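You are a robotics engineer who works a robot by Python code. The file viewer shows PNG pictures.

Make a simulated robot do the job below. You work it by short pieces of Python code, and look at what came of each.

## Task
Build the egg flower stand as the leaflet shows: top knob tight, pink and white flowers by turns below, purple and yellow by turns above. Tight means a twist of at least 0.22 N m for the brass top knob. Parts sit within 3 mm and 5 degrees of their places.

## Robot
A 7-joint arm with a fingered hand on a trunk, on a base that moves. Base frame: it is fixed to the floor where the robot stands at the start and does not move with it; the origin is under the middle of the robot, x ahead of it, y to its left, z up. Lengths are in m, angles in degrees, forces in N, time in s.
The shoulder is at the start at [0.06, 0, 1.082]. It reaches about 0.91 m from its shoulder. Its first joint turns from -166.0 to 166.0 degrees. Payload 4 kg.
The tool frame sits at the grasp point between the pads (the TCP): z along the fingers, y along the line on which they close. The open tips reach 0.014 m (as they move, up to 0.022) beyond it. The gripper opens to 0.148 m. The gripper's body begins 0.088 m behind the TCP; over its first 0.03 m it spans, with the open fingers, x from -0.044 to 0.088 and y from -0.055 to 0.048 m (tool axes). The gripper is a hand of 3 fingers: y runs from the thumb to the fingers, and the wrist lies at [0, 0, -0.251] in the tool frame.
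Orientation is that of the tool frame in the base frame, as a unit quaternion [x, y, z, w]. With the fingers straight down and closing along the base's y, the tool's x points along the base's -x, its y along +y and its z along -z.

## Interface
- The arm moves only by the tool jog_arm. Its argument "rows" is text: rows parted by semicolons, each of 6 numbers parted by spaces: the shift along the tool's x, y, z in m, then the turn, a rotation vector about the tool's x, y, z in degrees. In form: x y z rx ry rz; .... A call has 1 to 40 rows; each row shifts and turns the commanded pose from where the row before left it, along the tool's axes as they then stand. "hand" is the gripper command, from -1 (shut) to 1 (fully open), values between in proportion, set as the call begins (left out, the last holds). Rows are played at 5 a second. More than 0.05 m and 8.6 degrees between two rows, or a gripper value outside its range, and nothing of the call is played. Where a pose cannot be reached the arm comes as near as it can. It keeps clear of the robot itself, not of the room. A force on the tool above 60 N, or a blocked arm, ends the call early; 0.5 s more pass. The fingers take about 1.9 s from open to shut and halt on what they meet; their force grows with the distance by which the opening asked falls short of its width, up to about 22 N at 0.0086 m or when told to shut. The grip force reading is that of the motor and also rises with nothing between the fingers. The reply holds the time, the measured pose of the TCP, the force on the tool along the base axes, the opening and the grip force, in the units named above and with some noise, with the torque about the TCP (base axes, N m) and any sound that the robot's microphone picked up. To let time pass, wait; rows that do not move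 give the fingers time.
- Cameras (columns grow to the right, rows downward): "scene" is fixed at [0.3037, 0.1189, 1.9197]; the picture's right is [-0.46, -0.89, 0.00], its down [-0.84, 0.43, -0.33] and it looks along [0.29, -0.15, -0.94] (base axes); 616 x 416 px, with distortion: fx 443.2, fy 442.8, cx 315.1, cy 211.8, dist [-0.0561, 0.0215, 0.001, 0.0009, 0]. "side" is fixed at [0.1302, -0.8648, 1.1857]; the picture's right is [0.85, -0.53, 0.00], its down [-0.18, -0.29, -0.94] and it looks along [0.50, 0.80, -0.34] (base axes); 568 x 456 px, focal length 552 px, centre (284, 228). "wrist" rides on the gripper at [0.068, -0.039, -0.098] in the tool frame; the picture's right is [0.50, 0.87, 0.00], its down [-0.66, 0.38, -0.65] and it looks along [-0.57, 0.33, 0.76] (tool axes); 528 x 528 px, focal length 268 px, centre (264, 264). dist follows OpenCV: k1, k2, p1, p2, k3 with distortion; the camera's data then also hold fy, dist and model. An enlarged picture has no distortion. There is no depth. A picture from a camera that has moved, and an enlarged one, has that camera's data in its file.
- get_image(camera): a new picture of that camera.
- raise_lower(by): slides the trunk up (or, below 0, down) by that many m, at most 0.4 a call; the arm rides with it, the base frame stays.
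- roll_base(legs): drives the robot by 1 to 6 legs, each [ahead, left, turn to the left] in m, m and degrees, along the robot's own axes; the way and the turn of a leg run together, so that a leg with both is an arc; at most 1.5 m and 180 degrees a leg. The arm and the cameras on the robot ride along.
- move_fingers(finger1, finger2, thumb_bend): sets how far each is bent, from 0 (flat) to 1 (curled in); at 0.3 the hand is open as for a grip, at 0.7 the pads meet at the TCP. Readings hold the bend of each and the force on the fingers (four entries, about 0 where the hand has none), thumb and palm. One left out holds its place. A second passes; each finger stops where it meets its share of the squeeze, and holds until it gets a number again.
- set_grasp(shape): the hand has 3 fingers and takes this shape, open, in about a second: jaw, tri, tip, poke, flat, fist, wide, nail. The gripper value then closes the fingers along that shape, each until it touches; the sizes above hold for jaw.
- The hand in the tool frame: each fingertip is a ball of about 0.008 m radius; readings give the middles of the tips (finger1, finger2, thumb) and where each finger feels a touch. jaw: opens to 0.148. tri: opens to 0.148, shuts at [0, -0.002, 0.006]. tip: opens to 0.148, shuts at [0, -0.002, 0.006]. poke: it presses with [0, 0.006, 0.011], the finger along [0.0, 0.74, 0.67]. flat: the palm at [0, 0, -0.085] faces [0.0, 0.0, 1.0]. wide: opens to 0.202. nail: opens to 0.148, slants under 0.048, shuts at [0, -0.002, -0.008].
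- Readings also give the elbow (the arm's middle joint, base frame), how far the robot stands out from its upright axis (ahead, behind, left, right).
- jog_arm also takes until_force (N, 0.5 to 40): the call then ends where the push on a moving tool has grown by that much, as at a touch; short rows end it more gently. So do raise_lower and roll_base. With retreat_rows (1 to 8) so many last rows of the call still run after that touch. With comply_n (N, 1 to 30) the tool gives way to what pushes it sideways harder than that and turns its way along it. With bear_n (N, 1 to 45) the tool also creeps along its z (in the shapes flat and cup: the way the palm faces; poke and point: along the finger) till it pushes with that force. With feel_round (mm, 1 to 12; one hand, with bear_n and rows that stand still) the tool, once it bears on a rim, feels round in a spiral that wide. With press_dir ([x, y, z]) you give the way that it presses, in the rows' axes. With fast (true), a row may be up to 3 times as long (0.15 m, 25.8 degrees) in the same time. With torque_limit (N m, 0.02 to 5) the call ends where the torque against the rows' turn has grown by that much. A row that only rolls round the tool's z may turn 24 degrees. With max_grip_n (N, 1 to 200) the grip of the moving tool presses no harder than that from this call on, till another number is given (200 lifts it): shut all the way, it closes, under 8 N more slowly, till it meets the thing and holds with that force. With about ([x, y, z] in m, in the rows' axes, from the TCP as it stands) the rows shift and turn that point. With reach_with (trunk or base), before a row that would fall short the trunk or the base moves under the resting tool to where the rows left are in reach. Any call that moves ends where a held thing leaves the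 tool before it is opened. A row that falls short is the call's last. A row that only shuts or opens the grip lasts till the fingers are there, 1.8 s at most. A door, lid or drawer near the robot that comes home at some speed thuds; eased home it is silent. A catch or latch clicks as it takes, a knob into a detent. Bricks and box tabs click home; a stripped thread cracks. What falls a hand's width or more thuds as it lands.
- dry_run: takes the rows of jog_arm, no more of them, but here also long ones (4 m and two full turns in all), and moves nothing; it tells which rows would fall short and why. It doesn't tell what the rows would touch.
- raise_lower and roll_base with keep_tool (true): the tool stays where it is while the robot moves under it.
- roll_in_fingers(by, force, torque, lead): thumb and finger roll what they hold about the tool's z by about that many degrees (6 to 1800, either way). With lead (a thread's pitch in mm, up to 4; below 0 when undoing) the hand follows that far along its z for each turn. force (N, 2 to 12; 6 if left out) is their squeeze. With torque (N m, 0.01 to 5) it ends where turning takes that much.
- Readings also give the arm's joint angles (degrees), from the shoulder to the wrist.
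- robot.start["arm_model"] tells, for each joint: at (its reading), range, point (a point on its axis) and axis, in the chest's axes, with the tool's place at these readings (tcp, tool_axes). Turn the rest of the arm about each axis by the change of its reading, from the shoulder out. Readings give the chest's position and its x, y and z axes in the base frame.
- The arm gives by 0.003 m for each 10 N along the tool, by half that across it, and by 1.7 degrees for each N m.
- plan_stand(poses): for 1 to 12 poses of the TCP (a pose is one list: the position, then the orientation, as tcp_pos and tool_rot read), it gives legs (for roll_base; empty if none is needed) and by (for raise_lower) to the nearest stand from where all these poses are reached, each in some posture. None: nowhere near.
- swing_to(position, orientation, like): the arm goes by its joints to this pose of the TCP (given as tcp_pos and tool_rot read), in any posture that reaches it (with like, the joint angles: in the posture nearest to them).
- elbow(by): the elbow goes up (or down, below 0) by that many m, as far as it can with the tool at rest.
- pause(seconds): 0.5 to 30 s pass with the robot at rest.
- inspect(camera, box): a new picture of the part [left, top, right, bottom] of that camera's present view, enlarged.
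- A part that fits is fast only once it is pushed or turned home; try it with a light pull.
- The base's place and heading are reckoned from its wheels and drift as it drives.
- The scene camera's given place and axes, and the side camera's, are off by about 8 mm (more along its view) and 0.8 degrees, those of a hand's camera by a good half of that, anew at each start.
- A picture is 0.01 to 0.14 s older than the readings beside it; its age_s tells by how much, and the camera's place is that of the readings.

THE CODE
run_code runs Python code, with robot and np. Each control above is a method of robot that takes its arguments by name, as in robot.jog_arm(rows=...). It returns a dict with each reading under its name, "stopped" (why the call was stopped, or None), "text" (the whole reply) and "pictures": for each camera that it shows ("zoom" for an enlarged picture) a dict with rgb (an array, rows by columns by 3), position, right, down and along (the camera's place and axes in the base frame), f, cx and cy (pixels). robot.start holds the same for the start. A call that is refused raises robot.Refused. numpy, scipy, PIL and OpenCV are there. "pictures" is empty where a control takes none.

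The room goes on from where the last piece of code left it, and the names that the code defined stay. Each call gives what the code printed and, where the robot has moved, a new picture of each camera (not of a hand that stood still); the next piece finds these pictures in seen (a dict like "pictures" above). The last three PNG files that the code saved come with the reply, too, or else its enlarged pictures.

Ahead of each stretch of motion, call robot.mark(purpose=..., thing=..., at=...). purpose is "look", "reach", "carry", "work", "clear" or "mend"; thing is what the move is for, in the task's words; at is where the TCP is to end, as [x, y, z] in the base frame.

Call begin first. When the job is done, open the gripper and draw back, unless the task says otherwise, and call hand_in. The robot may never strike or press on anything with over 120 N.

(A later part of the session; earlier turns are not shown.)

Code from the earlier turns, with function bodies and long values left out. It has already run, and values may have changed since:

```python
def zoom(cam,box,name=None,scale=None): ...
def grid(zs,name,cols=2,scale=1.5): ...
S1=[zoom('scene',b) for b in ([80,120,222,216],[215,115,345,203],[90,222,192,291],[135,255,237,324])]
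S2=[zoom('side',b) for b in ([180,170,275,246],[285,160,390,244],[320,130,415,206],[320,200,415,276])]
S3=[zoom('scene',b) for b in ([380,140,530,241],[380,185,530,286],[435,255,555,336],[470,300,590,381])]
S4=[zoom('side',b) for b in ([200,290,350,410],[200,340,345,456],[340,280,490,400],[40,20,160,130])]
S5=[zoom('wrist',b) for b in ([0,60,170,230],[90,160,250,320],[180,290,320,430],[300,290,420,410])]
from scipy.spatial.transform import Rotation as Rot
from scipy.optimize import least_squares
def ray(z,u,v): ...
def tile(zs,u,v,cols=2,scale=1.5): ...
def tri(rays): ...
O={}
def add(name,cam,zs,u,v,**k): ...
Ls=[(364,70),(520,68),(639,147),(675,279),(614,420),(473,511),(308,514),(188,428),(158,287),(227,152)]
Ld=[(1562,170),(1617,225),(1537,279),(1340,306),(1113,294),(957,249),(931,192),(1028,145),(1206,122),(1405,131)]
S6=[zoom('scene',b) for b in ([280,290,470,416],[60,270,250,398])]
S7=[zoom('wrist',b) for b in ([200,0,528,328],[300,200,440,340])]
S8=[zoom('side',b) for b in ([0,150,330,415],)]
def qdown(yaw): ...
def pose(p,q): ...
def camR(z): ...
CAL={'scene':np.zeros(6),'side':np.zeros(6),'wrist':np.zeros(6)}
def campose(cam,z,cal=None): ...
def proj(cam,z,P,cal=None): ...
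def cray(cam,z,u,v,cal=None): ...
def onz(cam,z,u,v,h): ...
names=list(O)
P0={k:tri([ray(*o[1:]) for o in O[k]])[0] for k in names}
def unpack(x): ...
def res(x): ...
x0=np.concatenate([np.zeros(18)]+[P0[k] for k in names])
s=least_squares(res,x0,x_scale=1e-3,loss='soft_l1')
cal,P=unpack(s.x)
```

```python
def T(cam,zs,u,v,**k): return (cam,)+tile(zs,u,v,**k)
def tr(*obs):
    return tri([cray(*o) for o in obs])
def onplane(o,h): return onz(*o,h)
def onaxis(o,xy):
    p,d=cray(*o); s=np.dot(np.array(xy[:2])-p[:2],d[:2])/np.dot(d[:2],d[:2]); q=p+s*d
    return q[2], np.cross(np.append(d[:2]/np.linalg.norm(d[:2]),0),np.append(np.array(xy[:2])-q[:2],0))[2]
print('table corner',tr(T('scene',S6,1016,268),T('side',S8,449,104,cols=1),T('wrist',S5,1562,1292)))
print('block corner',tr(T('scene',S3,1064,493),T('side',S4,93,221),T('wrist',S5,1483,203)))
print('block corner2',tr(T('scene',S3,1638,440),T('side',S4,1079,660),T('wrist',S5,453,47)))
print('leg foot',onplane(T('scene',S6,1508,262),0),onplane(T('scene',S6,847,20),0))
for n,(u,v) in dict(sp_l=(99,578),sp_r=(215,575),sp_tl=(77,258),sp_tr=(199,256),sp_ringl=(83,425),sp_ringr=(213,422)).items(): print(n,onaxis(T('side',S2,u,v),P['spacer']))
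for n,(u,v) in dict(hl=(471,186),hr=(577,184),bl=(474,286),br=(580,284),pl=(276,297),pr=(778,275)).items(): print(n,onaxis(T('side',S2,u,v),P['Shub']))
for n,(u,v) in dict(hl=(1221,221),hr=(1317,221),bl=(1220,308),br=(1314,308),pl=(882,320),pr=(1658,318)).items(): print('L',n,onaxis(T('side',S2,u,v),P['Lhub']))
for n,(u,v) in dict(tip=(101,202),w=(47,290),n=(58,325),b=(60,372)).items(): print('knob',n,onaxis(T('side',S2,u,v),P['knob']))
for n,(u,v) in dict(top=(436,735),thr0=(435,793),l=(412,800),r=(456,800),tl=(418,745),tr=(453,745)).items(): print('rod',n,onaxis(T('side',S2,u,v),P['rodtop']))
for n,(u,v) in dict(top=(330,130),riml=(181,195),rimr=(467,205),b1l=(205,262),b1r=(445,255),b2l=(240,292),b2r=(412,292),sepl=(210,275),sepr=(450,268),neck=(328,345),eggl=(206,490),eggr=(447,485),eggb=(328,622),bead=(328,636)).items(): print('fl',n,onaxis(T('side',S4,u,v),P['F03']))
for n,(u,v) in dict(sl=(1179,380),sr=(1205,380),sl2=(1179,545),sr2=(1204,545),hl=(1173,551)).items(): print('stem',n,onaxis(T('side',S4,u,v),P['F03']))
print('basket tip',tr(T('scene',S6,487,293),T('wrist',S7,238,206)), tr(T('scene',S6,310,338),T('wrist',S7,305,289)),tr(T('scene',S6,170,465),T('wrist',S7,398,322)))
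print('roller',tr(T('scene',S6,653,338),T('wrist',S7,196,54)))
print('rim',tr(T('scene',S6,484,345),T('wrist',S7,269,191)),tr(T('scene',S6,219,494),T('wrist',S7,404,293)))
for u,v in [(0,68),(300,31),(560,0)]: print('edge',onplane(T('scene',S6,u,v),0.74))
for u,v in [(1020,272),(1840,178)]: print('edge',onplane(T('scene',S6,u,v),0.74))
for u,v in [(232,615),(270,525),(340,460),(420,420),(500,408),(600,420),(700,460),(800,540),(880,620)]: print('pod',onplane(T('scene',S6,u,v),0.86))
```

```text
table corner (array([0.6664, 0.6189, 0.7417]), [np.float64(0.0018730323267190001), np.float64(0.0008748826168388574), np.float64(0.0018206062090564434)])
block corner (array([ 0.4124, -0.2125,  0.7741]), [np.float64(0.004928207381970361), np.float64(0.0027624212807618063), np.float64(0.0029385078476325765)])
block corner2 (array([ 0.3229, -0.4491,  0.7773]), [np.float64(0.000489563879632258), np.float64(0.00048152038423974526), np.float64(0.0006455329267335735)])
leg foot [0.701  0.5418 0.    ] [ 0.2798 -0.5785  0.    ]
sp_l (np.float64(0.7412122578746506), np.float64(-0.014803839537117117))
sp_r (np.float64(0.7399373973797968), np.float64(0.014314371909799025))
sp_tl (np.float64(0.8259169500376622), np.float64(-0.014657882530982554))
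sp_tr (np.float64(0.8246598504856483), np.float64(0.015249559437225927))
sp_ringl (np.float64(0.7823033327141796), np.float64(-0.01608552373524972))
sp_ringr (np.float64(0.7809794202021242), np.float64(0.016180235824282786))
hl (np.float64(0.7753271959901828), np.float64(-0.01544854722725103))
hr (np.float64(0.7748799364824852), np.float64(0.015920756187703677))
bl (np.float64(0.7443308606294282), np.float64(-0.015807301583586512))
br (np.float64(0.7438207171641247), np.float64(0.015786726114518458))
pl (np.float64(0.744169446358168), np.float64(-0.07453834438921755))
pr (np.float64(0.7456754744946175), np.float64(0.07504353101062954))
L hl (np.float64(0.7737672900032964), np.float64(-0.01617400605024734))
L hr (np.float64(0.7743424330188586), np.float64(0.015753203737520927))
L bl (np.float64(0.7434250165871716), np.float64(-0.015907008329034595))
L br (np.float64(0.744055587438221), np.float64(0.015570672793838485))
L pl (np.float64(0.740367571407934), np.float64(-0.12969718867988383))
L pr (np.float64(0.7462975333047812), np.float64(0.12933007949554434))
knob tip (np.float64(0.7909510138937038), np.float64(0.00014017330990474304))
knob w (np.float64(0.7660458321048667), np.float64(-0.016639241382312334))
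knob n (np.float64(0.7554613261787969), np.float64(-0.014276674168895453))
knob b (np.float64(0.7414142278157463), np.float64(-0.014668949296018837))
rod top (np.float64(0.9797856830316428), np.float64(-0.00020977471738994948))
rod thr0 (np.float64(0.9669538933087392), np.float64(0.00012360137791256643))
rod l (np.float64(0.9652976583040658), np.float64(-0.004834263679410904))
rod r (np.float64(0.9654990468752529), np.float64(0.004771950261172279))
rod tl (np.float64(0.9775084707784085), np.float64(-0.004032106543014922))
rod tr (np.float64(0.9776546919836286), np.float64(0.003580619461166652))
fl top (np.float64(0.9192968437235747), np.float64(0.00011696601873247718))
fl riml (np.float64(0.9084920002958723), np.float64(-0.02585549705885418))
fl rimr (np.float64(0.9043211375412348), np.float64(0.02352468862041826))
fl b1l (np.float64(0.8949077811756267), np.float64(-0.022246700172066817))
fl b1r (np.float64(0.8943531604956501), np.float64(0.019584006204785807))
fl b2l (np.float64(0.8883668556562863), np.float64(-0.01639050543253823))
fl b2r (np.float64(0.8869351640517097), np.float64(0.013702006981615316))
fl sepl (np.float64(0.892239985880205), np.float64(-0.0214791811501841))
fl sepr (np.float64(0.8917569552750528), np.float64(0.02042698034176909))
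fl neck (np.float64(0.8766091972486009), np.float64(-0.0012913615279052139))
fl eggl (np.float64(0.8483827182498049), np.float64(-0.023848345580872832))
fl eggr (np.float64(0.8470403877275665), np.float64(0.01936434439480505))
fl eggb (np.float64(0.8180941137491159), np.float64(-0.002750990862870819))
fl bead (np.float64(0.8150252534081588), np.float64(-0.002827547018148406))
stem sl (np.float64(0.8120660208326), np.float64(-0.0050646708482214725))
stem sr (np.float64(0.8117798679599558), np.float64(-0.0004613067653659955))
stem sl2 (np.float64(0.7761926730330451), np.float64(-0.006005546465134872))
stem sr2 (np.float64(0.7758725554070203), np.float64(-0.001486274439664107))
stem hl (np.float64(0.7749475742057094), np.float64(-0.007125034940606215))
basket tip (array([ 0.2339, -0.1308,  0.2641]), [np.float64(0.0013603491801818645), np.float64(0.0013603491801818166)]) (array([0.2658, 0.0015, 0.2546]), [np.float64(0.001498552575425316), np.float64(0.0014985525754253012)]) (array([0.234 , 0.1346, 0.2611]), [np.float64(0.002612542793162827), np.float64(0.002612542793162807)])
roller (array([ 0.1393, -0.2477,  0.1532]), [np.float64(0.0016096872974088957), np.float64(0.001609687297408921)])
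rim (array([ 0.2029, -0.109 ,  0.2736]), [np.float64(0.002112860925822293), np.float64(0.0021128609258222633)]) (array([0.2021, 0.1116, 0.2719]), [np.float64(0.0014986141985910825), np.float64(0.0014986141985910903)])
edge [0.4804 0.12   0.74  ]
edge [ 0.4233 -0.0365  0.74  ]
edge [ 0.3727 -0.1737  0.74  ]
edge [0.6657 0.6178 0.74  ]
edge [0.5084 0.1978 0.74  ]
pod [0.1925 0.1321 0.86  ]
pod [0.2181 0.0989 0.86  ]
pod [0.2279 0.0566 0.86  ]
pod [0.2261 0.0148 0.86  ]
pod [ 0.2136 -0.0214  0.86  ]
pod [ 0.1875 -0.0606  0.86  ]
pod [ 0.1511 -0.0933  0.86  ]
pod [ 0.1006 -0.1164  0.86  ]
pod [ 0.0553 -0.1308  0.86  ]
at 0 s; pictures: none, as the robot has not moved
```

```python
HEAD=-20.3
nA=np.array([np.cos(np.radians(HEAD)),np.sin(np.radians(HEAD)),0]); nB=np.array([-nA[1],nA[0],0]); Z=np.array([0,0,1.])
def ab(p): p=np.asarray(p,float); return np.array([p[:2]@nA[:2],p[:2]@nB[:2]])
def xyz(a,b,z): return a*nA+b*nB+z*Z
def Rt(yaw,tilt=0,tdir=0):
    # tool straight down at this yaw, then leaned so that the fingers point toward world azimuth tdir
    R=Rot.from_euler('z',yaw,degrees=True)*Rot.from_quat([0,1,0,0])
    t=np.radians(tdir); return Rot.from_rotvec(np.radians(tilt)*np.array([np.sin(t),-np.cos(t),0]))*R
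LOG=[]
st=robot.start
KEYS=['time','tcp_pos','tool_rot','ft_force','wrist_torque','opening','finger_force','bend','finger forces','joint angles']
def show(r,keys=KEYS):
    print('stopped:',r['stopped'],'|',' | '.join(f'{k}: {r[k]}' for k in keys if k in r))
def upd(r):
    global st; st=r; LOG.append({k:v for k,v in r.items() if k!='pictures'}); return r
def leg_to(x,y,h):
    x0,y0,h0=st['robot x, y, heading']; th=np.radians(h-h0)
    d=Rot.from_euler('z',-h0,degrees=True).apply([x-x0,y-y0,0])[:2]
    V=np.eye(2) if abs(th)<1e-4 else np.array([[np.sin(th),-(1-np.cos(th))],[1-np.cos(th),np.sin(th)]])/th
    v=np.linalg.solve(V,d); return [round(float(v[0]),4),round(float(v[1]),4),round(float(h-h0),2)]
g=xyz(0.15,0.30,0); L=leg_to(g[0],g[1],HEAD); print(g,L)
robot.mark(purpose='reach',thing='large plate',at=[1.008,0.297,0.764])
r=upd(robot.raise_lower(by=0.07)); show(r)
r=upd(robot.roll_base(legs=[L])); print(r['text'])
```

```text
[0.2448 0.2293 0.    ] [0.1992, 0.27, -20.3]
stopped: None | time: 1.4 | tcp_pos: [0.2438, -0.2322, 1.1819] | tool_rot: [0.0, 1.0, 0.0, -0.001] | ft_force: [0.7, 0.7, -0.3] | wrist_torque: [0.0, 0.01, -0.01] | opening: 0.1482 | finger_force: 0.1 | bend: [0.3, 0.3, 0.3] | finger forces: [0.0, 0.0, 0.1, 0.0, 0.0, 0.1] | joint angles: [25.4, -11.2, -22.6, 116.5, -4.5, 73.9, -136.4]
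time: 4.0
tcp_pos: [0.3906, -0.0733, 1.1836]
tool_rot: [0.178, 0.984, 0.0, -0.001]
ft_force: [0.0, 1.2, 0.7]
wrist_torque: [0.01, 0.0, 0.02]
opening: 0.1482
finger_force: 0.0
shape: jaw
bend: [0.3, 0.3, 0.3]
finger forces: [0.0, 0.0, 0.0, 0.1, 0.1, 0.0]
fingertips: [[0.0709, 0.0412, 0.0065], [-0.0705, 0.041, 0.006], [0.0006, -0.082, 0.0057]]
joint angles: [25.4, -11.2, -22.6, 116.5, -4.5, 74.0, -136.4]
elbow: [0.27, 0.2218, 1.4901]
trunk travel left (down, up): [-0.587, 0.003]
robot x, y, heading: [0.2412, 0.2318, -20.5]
stands out: [0.326, 0.353, 0.313, 0.324]
chest position: [0.2437, 0.2301, 1.1523]
chest axes: [[0.937, -0.3493, 0.0002], [0.3493, 0.937, 0.0001], [-0.0002, 0.0, 1.0]]
at 4 s; pictures: scene, wrist, side
```

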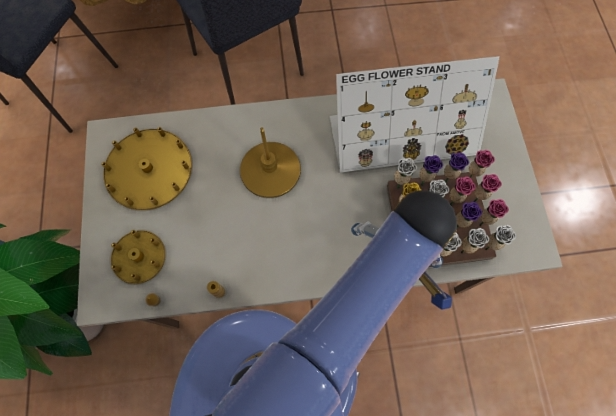

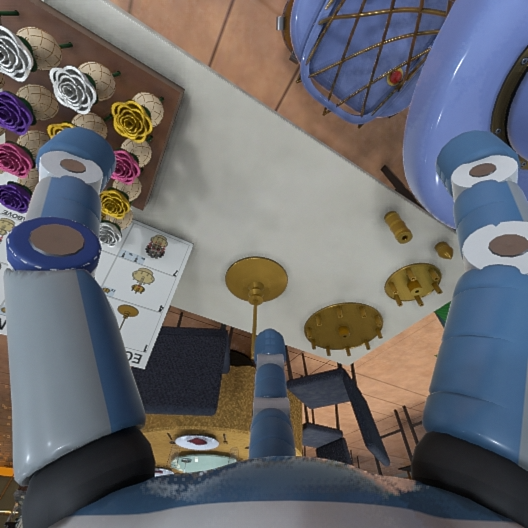

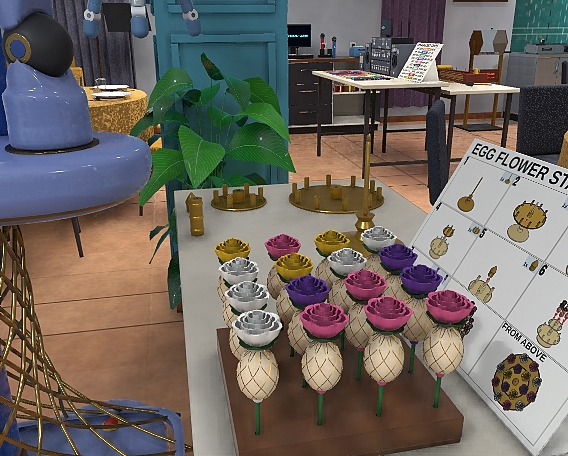

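```python
from PIL import ImageDraw
import cv2
W1=[zoom('wrist',b) for b in ([298,285,390,377],[375,205,470,300],[212,245,312,345],[90,70,200,180])]
print(grid(W1,'a.png'))
S9=[zoom('side',b) for b in ([0,120,250,320],[0,200,250,400])]
print(grid(S9,'b.png'))
print(seen['wrist']['position'],W1[0]['position'])
for k in ['Lhub','Shub','knob','spacer','rodsh','F00','H00']: print(k,[ (proj('wrist',z,P[k])*1.5).round() for z in W1])
```

```text
(528, 528)
(456, 568)
[ 0.3129 -0.085   1.282 ] [ 0.3129 -0.085   1.282 ]
Lhub [array([400., 447.]), array([-255., 1099.]), array([1049.,  728.]), array([1832., 1922.])]
Shub [array([1021.,   57.]), array([347., 722.]), array([1621.,  369.]), array([2352., 1596.])]
knob [array([1311., -228.]), array([627., 446.]), array([1887.,  107.]), array([2594., 1357.])]
spacer [array([ 914., -407.]), array([243., 272.]), array([1522.,  -58.]), array([2262., 1207.])]
rodsh [array([-370.,  136.]), array([-1001.,   798.]), array([340., 442.]), array([1188., 1661.])]
F00 [array([-1486., -1386.]), array([-2081.,  -675.]), array([-686., -958.]), array([255., 389.])]
H00 [array([-1185., -1606.]), array([-1790.,  -888.]), array([ -409., -1160.]), array([506., 205.])]
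at 4 s; pictures: a.png, b.png
```

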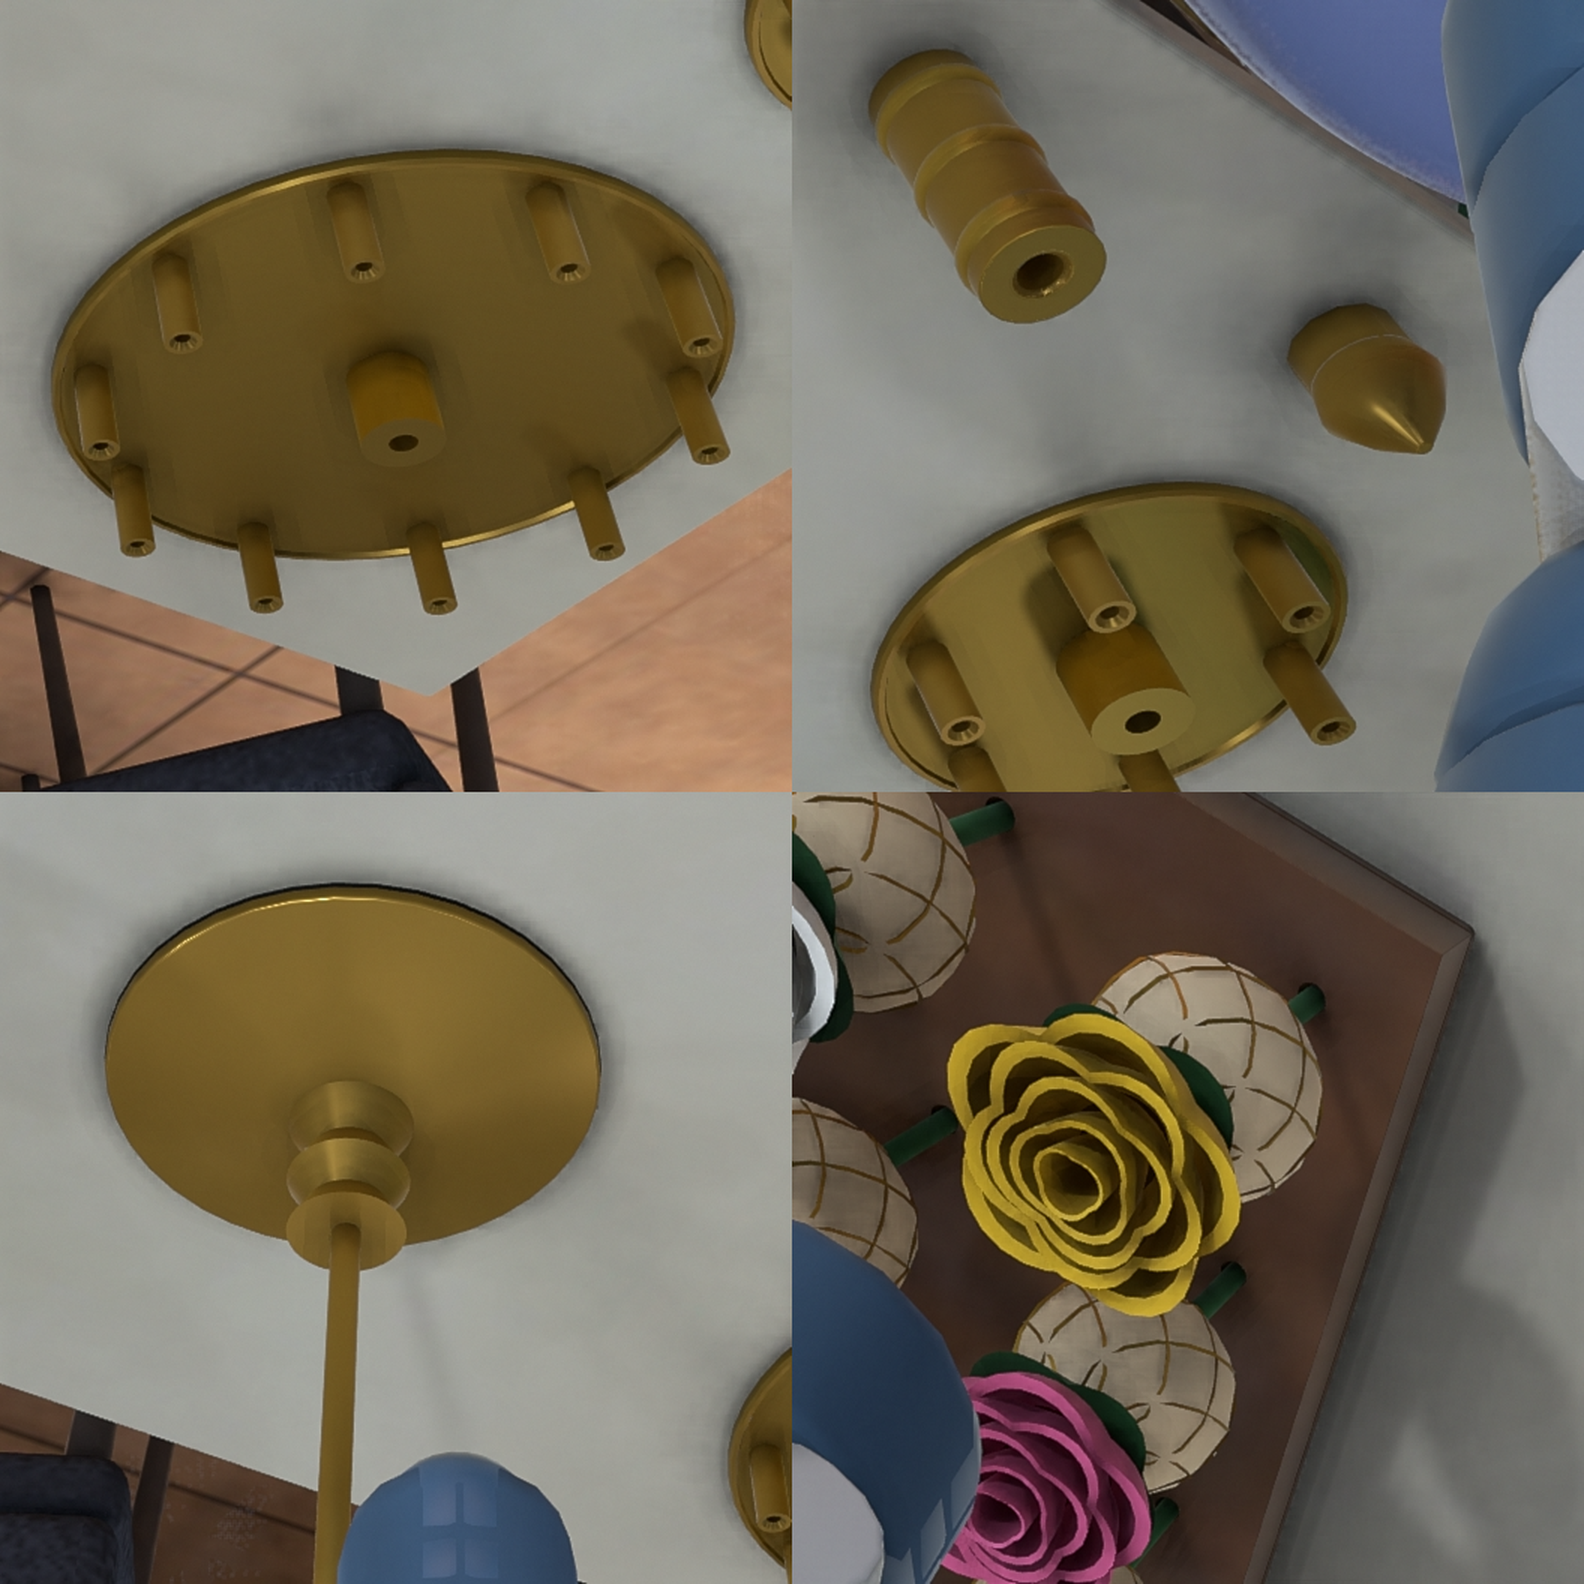

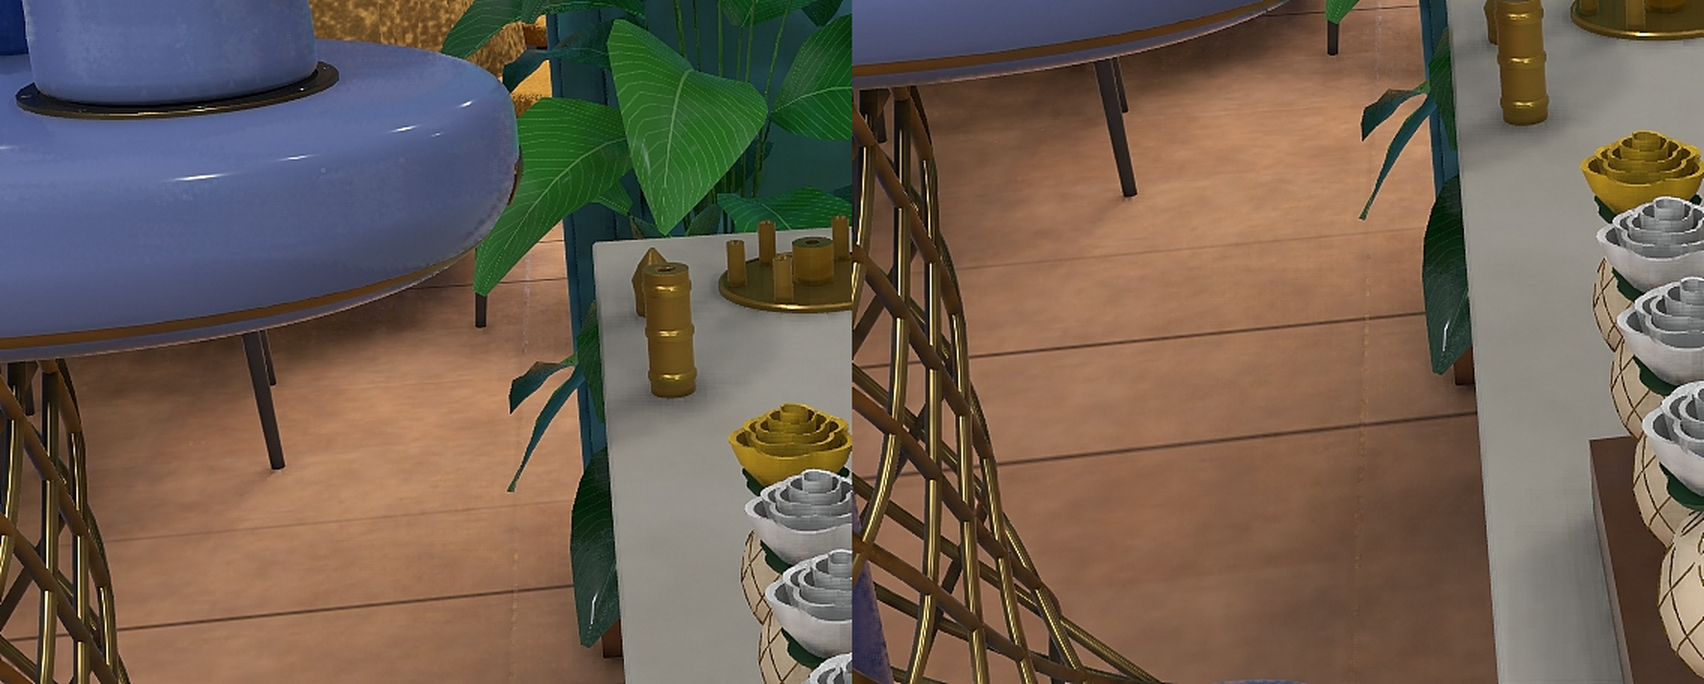

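```python
STAND=1
DR={0:np.zeros(3),1:np.zeros(3)}   # true = Rz(d2)*reported+(d0,d1)
def drift(d,p,R=None):
    M=Rot.from_euler('z',d[2]).as_matrix(); q=M@np.asarray(p)+[d[0],d[1],0]
    return q if R is None else (q,M@R)
def undrift(d,p,R):
    M=Rot.from_euler('z',-d[2]).as_matrix(); return M@(np.asarray(p)-[d[0],d[1],0]),M@R
for z in S5+S7: z['stand']=0
for z in W1: z['stand']=1
_zoom=zoom
def zoom(cam,box,name=None,scale=None):
    z=_zoom(cam,box,name,scale); z['stand']=STAND; z['cam']=cam; return z
def campose(cam,z,cal=None,dr=None):
    c=(cal or CAL)[cam]
    if '_R' not in z: z['_R']=camR(z)
    R=z['_R']; o=np.array(z['position'])+R@c[:3]; R=R@Rot.from_rotvec(c[3:]).as_matrix()
    if cam=='wrist': o,R=drift((dr or DR)[z.get('stand',STAND)],o,R)
    return o,R
def proj(cam,z,P,cal=None,dr=None):
    o,R=campose(cam,z,cal,dr); q=(np.asarray(P)-o)@R
    return np.stack([z['cx']+z['f']*q[...,0]/q[...,2], z['cy']+z['f']*q[...,1]/q[...,2]],-1)
for k,(u,v) in dict(Lhub=(403,442),L4=(364,270),L5=(571,269),L6=(702,344),L7=(711,452),L8=(606,549),L9=(440,604),L0=(265,604),L1=(137,548),L2=(101,448),L3=(183,340),
    spacer=(1043,273),knob=(1423,447),Shub=(1143,719),S2=(1112,615),S3=(1306,617),S4=(1333,730),S1=(961,730),rodsh=(346,1231),F00=(1068,1181),H00=(1309,1000)).items(): add(k,'wrist',W1,u,v)
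def BA(verbose=True):
    global names,P
    names=list(O); stands=sorted(k for k in DR if k>0); n0=18+3*len(stands)
    for k in names:
        if k not in P: P[k]=tri([cray(*o[:4]) for o in O[k]])[0]
    def unpack(x):
        cal={'scene':x[0:6],'side':x[6:12],'wrist':x[12:18]}
        dr={0:np.zeros(3)}; dr.update({s:x[18+3*i:21+3*i] for i,s in enumerate(stands)})
        return cal,dr,{k:x[n0+3*i:n0+3+3*i] for i,k in enumerate(names)}
    def res(x):
        cal,dr,Q=unpack(x); r=[]; cache={}
        for k in names:
            for ob in O[k]:
                cam,z,u,v=ob[:4]
                if id(z) not in cache: cache[id(z)]=campose(cam,z,cal,dr)
                o,R=cache[id(z)]; q=(Q[k]-o)@R
                sig=0.8*(2.5 if k[0]=='H' else 1.5 if k[0]=='F' else 1)
                if cam=='wrist': sig=np.hypot(sig,z['f']*np.hypot(0.0003/q[2],0.0005))
                r+=[(z['cx']+z['f']*q[0]/q[2]-u)/sig,(z['cy']+z['f']*q[1]/q[2]-v)/sig]
        for c,s,a in (('scene',.008,.8),('side',.008,.8),('wrist',.0045,.45)):
            r+=list(cal[c][:3]/s*[1.4,1.4,0.8])+list(cal[c][3:]/np.radians(a)*1.4)
        for s in stands: r+=list(dr[s]/[0.01,0.01,0.015])
        for grp,sg in GROUPS:
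            zs=np.array([Q[k][2] for k in names if grp(k)])
            if len(zs)>1: r+=list((zs-zs.mean())/sg)
        r+=list((Q['rodtop'][:2]-Q['rodsh'][:2])/0.0002)
        for f in EXTRA: r+=list(f(Q,cal,dr))
        return np.array(r)
    x0=np.concatenate([CAL['scene'],CAL['side'],CAL['wrist']]+[DR[s] for s in stands]+[P[k] for k in names])
    s=least_squares(res,x0,x_scale=1e-3,loss='soft_l1',max_nfev=25); cal,dr,Q=unpack(s.x); CAL.update(cal); DR.update(dr); P.update(Q)
    cov=np.linalg.inv(s.jac.T@s.jac); sd=np.sqrt(np.diag(cov))
    if verbose:
        print('rms',np.sqrt(np.mean(s.fun**2)))
        for i,c in enumerate(cal): print(c,cal[c][:3]*1000,np.degrees(cal[c][3:]),'sd',sd[6*i:6*i+3]*1000,np.degrees(sd[6*i+3:6*i+6]))
        for s_ in stands: print('drift',s_,DR[s_][:2]*1000,np.degrees(DR[s_][2]))
    return s
GROUPS=[(lambda k:k[0] in 'SL' and k[1:].isdigit(),0.0002),(lambda k:k[0]=='F' and k[1:].isdigit(),0.0005),(lambda k:k[0]=='H' and k[1:].isdigit(),0.0005)]
EXTRA=[lambda Q,c,d:[(np.mean([np.linalg.norm((Q[f'L{i}']-Q['Lhub'])[:2]) for i in range(10)])-0.115)/0.0002]]
s=BA()
for k in ['rodtop','rodsh','Lhub','Shub','knob','spacer','F00','F33','H00','L0']: print(k,P[k],[np.round(proj(c,z,P[k])-[u,v],1).tolist() for c,z,u,v in O[k]])
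# ---- arm model
AM=robot.start['arm_model']; q0=np.array(AM['at']); AX=np.array(AM['axis'],float); AX/=np.linalg.norm(AX,axis=1)[:,None]; PT=np.array(AM['point']); RNG=np.array(AM['range'])
R0=np.array(AM['tool_axes']).T; T0=np.array(AM['tcp'])
def fk_chest(q,all=False):
    R=np.eye(3);t=np.zeros(3); pts=[]
    for i in range(7):
        pts.append(R@PT[i]+t)
        M=Rot.from_rotvec(AX[i]*np.radians(q[i]-q0[i])).as_matrix()
        t=t+R@(PT[i]-M@PT[i]); R=R@M
    return (R@T0+t,R@R0,pts) if all else (R@T0+t,R@R0)
def chest(r=None):
    r=r or st; return np.array(r['chest position']),np.array(r['chest axes']).T
c,Rc=chest(); p,R=fk_chest(st['joint angles']); print(c+Rc@p,st['tcp_pos'],Rot.from_matrix(Rc@R).as_quat())
def ik(p,R,qi,ch=None):
    c,Rc=ch or chest(); pc=Rc.T@(p-c); Rr=Rc.T@R
    def f(q):
        a,b,pts=fk_chest(q,True)
        return np.concatenate([(a-pc)*1000,Rot.from_matrix(b.T@Rr).as_rotvec()*300,(q-qi)*0.004,[(0.34-pts[3][2])*2]])
    s=least_squares(f,np.clip(qi,RNG[:,0]+.01,RNG[:,1]-.01),bounds=(RNG[:,0],RNG[:,1]))
    return s.x,np.linalg.norm(s.fun[:6])
for i in range(10): d=P[f'L{i}']-P['Lhub']; print(round(np.degrees(np.arctan2(d[1],d[0])),1),end=' ')
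print()
for i in range(6): d=P[f'S{i}']-P['Shub']; print(round(np.degrees(np.arctan2(d[1],d[0])),1),end=' ')
```

```text
rms 0.5249872370900068
scene [-2.9675 -9.2627 -2.5143] [-0.3561  0.6457 -0.4234] sd [4.3799 5.2465 5.1123] [0.1924 0.1712 0.3305]
side [-6.4065  3.4175  8.0814] [ 0.1473 -0.3724  0.4856] sd [4.731  3.7758 5.1256] [0.0804 0.3254 0.1282]
wrist [-0.7151 -0.5792 -3.4437] [ 0.0014 -0.1528 -0.4895] sd [3.0467 2.9112 4.9783] [0.0769 0.2358 0.2737]
drift 1 [ 1.1314 -3.5827] 0.10652500352935948
rodtop [ 0.84   -0.0219  0.9794] [[0.5, 1.5], [0.4, -0.5], [0.4, -0.6]]
rodsh [ 0.8399 -0.0219  0.8145] [[-0.4, 0.2], [0.5, 0.1], [0.9, 0.6], [-0.0, -0.2]]
Lhub [1.0061 0.2968 0.7741] [[-0.0, 0.6], [0.2, 0.0], [-0.2, 0.8]]
Shub [0.7674 0.4119 0.7748] [[0.0, 0.6], [0.2, -0.1], [-0.4, -0.5], [-0.1, 1.0]]
knob [0.6349 0.4133 0.7907] [[-0.0, 0.1], [0.2, -0.1], [-1.5, 0.3], [0.5, -0.9]]
spacer [0.5785 0.2508 0.8255] [[-0.2, 0.3], [0.1, -0.3], [-1.1, 0.0], [-0.2, -0.7]]
F00 [ 0.4265 -0.2436  0.9192] [[-1.1, 0.8], [0.6, 0.1], [1.4, 0.4], [-1.3, -1.0]]
F33 [ 0.5462 -0.5057  0.9192] [[-0.1, -0.5], [-0.2, 0.3]]
H00 [ 0.4219 -0.2432  0.7778] [[-1.0, -1.0], [-0.8, 1.6], [0.2, -2.2]]
L0 [1.1188 0.2808 0.7784] [[0.6, -0.6], [-0.2, -0.7], [0.6, 0.9]]
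[ 0.3907 -0.0732  1.1839] [0.3906, -0.0733, 1.1836] [ 0.1771  0.9842  0.0005 -0.0007]
-8.1 -44.3 -80.4 -116.1 -151.9 172.2 136.3 100.6 64.4 28.3 
-19.4 -79.5 -139.2 160.2 100.0 40.2
at 4 s; pictures: none, as the robot has not moved
```

```python
from scipy.spatial.transform import Slerp
def meas(r=None):
    r=r or st; return np.array(r['tcp_pos']),Rot.from_quat(r['tool_rot']).as_matrix()
def meas_true(r=None): return drift(DR[STAND],*meas(r))
CMD=list(meas())
CMD[0]=np.array([0.3906,-0.0733,1.1838]); CMD[1]=Rt(-20.45).as_matrix()
def cur(): return drift(DR[STAND],CMD[0],CMD[1])
def asM(R): return R.as_matrix() if isinstance(R,Rot) else np.asarray(R)
def plan(wps,v=0.04,w=7.0,blend=0.06,ramp=2.5,start=None):
    # wps in the true frame -> list of poses (reported frame), one per row
    W=[start or (CMD[0],CMD[1])]+[undrift(DR[STAND],np.asarray(p,float),asM(R)) for p,R in wps]
    ps=[a for a,_ in W]; sl=Slerp(np.arange(len(W)),Rot.from_matrix([b for _,b in W]))
    def lin(t): i=min(int(t),len(W)-2); return ps[i]+(t-i)*(ps[i+1]-ps[i])
    ln=[np.linalg.norm(ps[i+1]-ps[i])+1e-9 for i in range(len(W)-1)]
    D=[];t0=0
    for i in range(1,len(W)):
        if i<len(W)-1:
            b=blend[i-1] if np.ndim(blend) else blend
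            a=i-min(0.5,b/ln[i-1]); c=i+min(0.5,b/ln[i])
        else: a=i
        for t in np.linspace(t0,a,60): D.append((lin(t),t))
        if i<len(W)-1:
            for s in np.linspace(0,1,40): D.append(((1-s)**2*lin(a)+2*s*(1-s)*ps[i]+s*s*lin(c),(1-s)**2*a+2*s*(1-s)*i+s*s*c))
            t0=c
    pp=np.array([d[0] for d in D]); tt=np.clip([d[1] for d in D],0,len(W)-1); RR=sl(tt)
    ds=np.maximum(np.linalg.norm(np.diff(pp,axis=0),axis=1)/v,np.degrees((RR[:-1].inv()*RR[1:]).magnitude())/w)+1e-9
    S=np.concatenate([[0],np.cumsum(ds)]); N=max(1,int(np.ceil(S[-1]+min(ramp,2*np.sqrt(S[-1]*ramp)-S[-1] if S[-1]<ramp else ramp))))
    k=np.arange(N)+0.5; vel=np.minimum(1,np.minimum(k,N-k)/max(ramp,1e-6)); s=np.cumsum(vel)/vel.sum()*S[-1]
    return [(np.array([np.interp(x,S,pp[:,j]) for j in range(3)]),sl(np.clip(np.interp(x,S,tt),0,len(W)-1)).as_matrix()) for x in s]
def rows_of(poses,start=None):
    p,R=start or CMD; out=[]
    for q,Q in poses:
        out.append(' '.join(f'{x:.5f}' for x in R.T@(q-p))+' '+' '.join(f'{x:.3f}' for x in Rot.from_matrix(R.T@Q).as_rotvec(degrees=True))); p,R=q,Q
    return '; '.join(out)
def err():
    p,R=meas(); return (p-CMD[0])*1000, Rot.from_matrix(R@CMD[1].T).as_rotvec(degrees=True)
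def play(poses,quiet=False,**kw):
    for i in range(0,len(poses),40):
        ch=poses[i:i+40]
        r=upd(robot.jog_arm(rows=rows_of(ch),**kw))
        if r['stopped'] or 'bear_n' in kw or 'comply_n' in kw:
            CMD[0],CMD[1]=meas(); break
        CMD[0],CMD[1]=ch[-1]
    if not quiet: show(r); print('   track err mm/deg',*[np.round(e,2) for e in err()])
    return r
def dry(poses):
    print(len(poses),'rows:',robot.dry_run(rows=rows_of(poses[:40]))['text'])
def go(wps,v=0.04,w=7.0,blend=0.06,ramp=2.5,**kw): return play(plan(wps,v,w,blend,ramp),**kw)
def hand_for(opening): return float(np.clip(opening/0.148*2-1,-1,1))
def mark(purpose,thing,p): robot.mark(purpose=purpose,thing=thing,at=[round(float(x),4) for x in undrift(DR[STAND],p,np.eye(3))[0]])
RL=Rt(0,32,0).as_matrix(); print(RL)
hub_t=np.array([0,-0.017,0.009])
gL=np.array([P['Lhub'][0],P['Lhub'][1],0.7585])-RL@hub_t
pre=gL-0.05*RL[:,2]+0.025*Z
ps=plan([(pre+np.array([-0.10,-0.02,0.12]),Rt(-4,27,0)),(pre,RL)],blend=0.12)
dry(ps)
print(ik(*undrift(DR[1],gL,RL),np.array(st['joint angles'])))
RP=Rt(-21.3,32,-21.3).as_matrix()
for h in (1.02,0.834): print(ik(*undrift(DR[1],np.array([*P['rodtop'][:2],h])-RP@hub_t,RP),np.array(st['joint angles'])))
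```

```text
[[-0.848   0.      0.5299]
 [ 0.      1.      0.    ]
 [-0.5299  0.     -0.848 ]]
23 rows: every row is in reach
fingertips at the last pose, as now bent (base frame): [[0.918, 0.357, 0.79], [1.038, 0.357, 0.865], [0.978, 0.234, 0.828]]
(array([-37.7173,  77.1385, -12.6589,  61.9391,  16.0425,  10.7428, -87.0363]), np.float64(0.0023460869146226383))
(array([  -6.9242,   27.62  ,   -9.8114,  105.874 ,   16.3541,   15.3595, -104.0965]), np.float64(0.0004842882174696087))
(array([   4.3903,   51.1285,    4.3654,  105.363 ,   16.7116,   -8.7978, -108.9096]), np.float64(0.0009176542919767687))
at 4 s; pictures: scene, wrist, side
```

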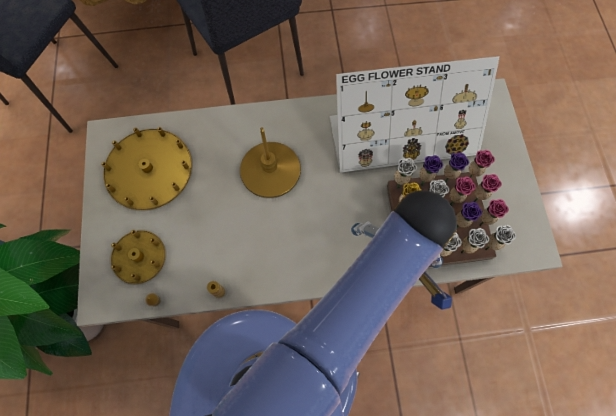

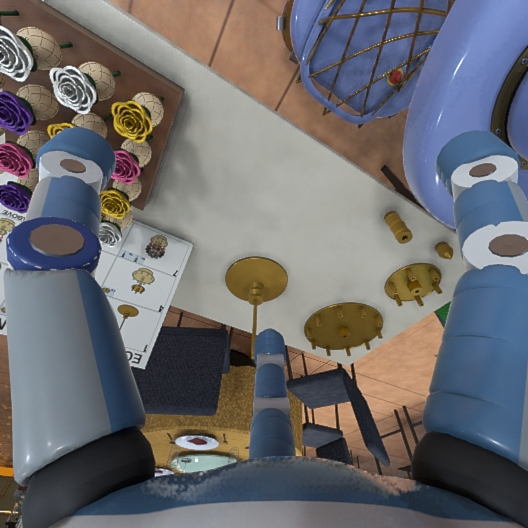

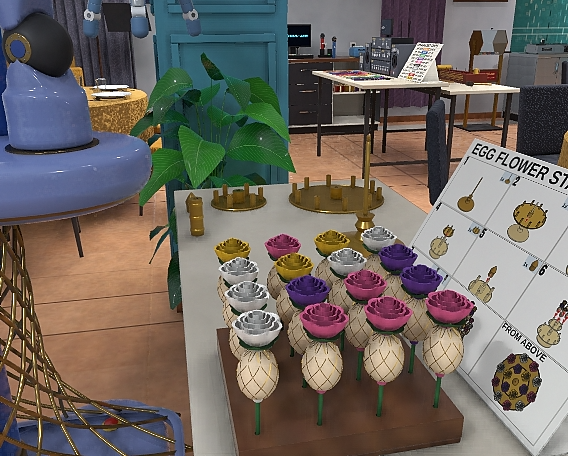

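```python
mark('reach','large plate',gL)
r=play(ps,hand=hand_for(0.078))
print(r['fingertips'],r['chest position'])
W2=[zoom('wrist',b) for b in ([0,0,528,528],[170,60,370,260])]
print(grid(W2,'a.png'))
for k in ['Lhub']+[f'L{i}' for i in range(10)]: print(k,[ (proj('wrist',z,P[k])*1.5).round() for z in W2])
```

```text
stopped: None | time: 9.2 | tcp_pos: [0.975, 0.3157, 0.8332] | tool_rot: [0.002, 0.962, -0.001, 0.274] | ft_force: [0.1, -1.1, 0.2] | wrist_torque: [0.0, 0.02, 0.02] | opening: 0.0779 | finger_force: 0.0 | bend: [0.49, 0.49, 0.49] | finger forces: [0.0, 0.1, 0.1, 0.1, 0.1, 0.1] | joint angles: [-33.9, 63.2, -3.7, 76.9, -21.9, 9.5, -56.4]
   track err mm/deg [ 0.73  0.09 -0.33] [-0.05  0.2  -0.15]
[[0.0401, 0.0226, 0.0056], [-0.0393, 0.0231, 0.0054], [-0.0003, -0.047, 0.0066]] [0.2439, 0.2301, 1.1523]
(528, 528)
Lhub [array([372., 261.]), array([308., 452.])]
L0 [array([285., 341.]), array([ 80., 663.])]
L1 [array([182., 271.]), array([-192.,  477.])]
L2 [array([ 81., 146.]), array([-459.,  148.])]
L3 [array([ 49., -58.]), array([-544., -391.])]
L4 [array([ 295., -218.]), array([ 107., -814.])]
L5 [array([668.,   8.]), array([1091., -216.])]
L6 [array([700., 263.]), array([1175.,  457.])]
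L7 [array([600., 365.]), array([910., 726.])]
L8 [array([489., 391.]), array([617., 794.])]
L9 [array([386., 379.]), array([345., 763.])]
at 9 s; pictures: scene, wrist, side, a.png
```

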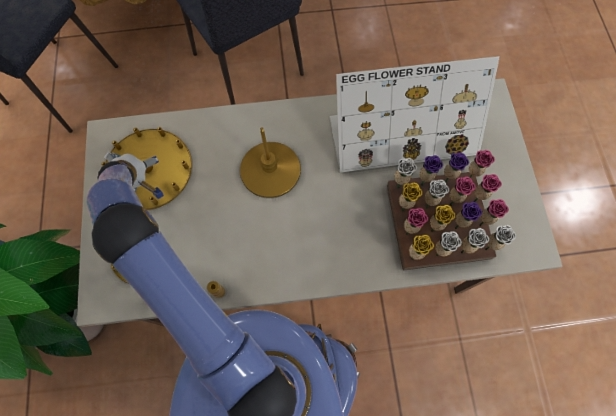

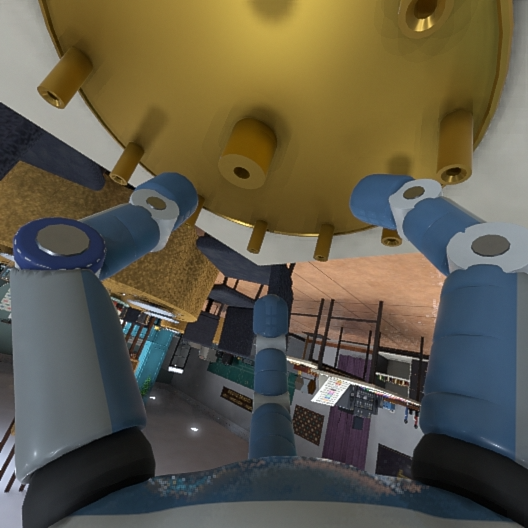

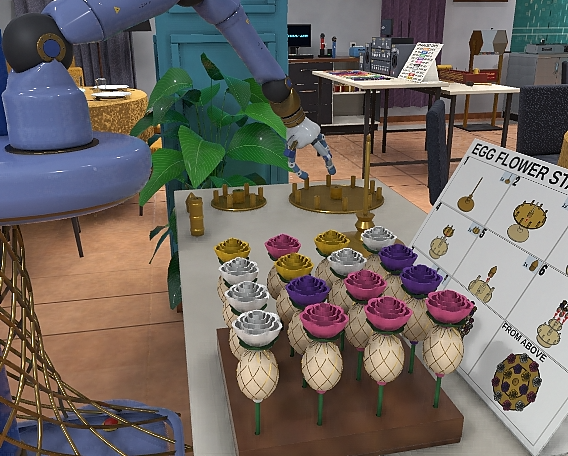

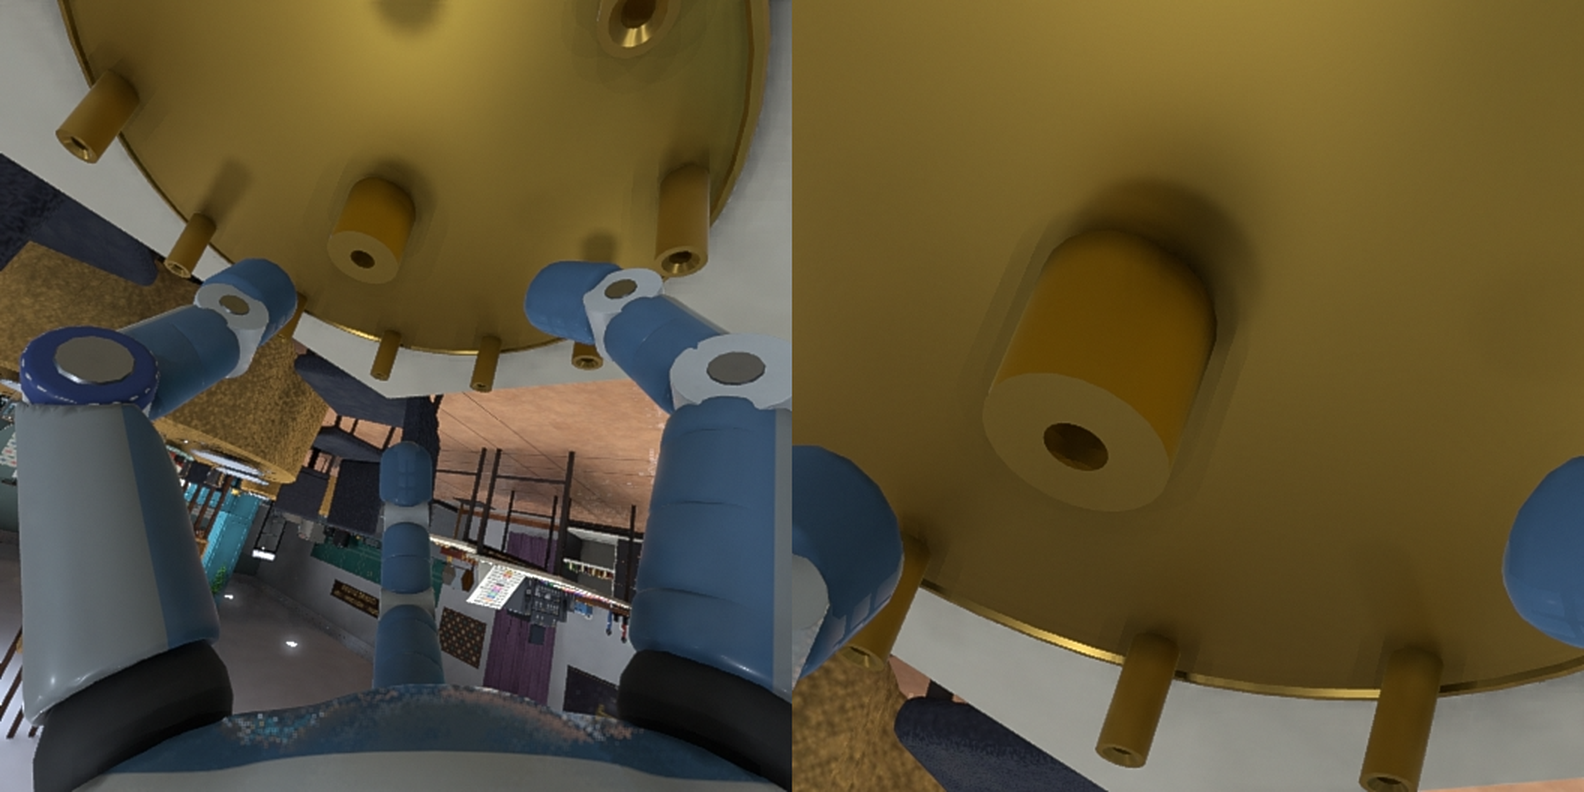

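```python
H1=[zoom('side',[262,105,357,181]),zoom('side',[270,135,365,211])]
print(grid(H1,'a.png'))
H2=[zoom('scene',[85,135,187,204])]
print(grid(H2,'b.png',cols=1,scale=2))
W3=[zoom('wrist',b) for b in ([0,140,210,350],[318,140,528,350],[200,280,340,420],[380,0,528,200])]
print(grid(W3,'c.png'))
```

```text
(456, 568)
(417, 616)
(528, 528)
at 9 s; pictures: a.png, b.png, c.png
```

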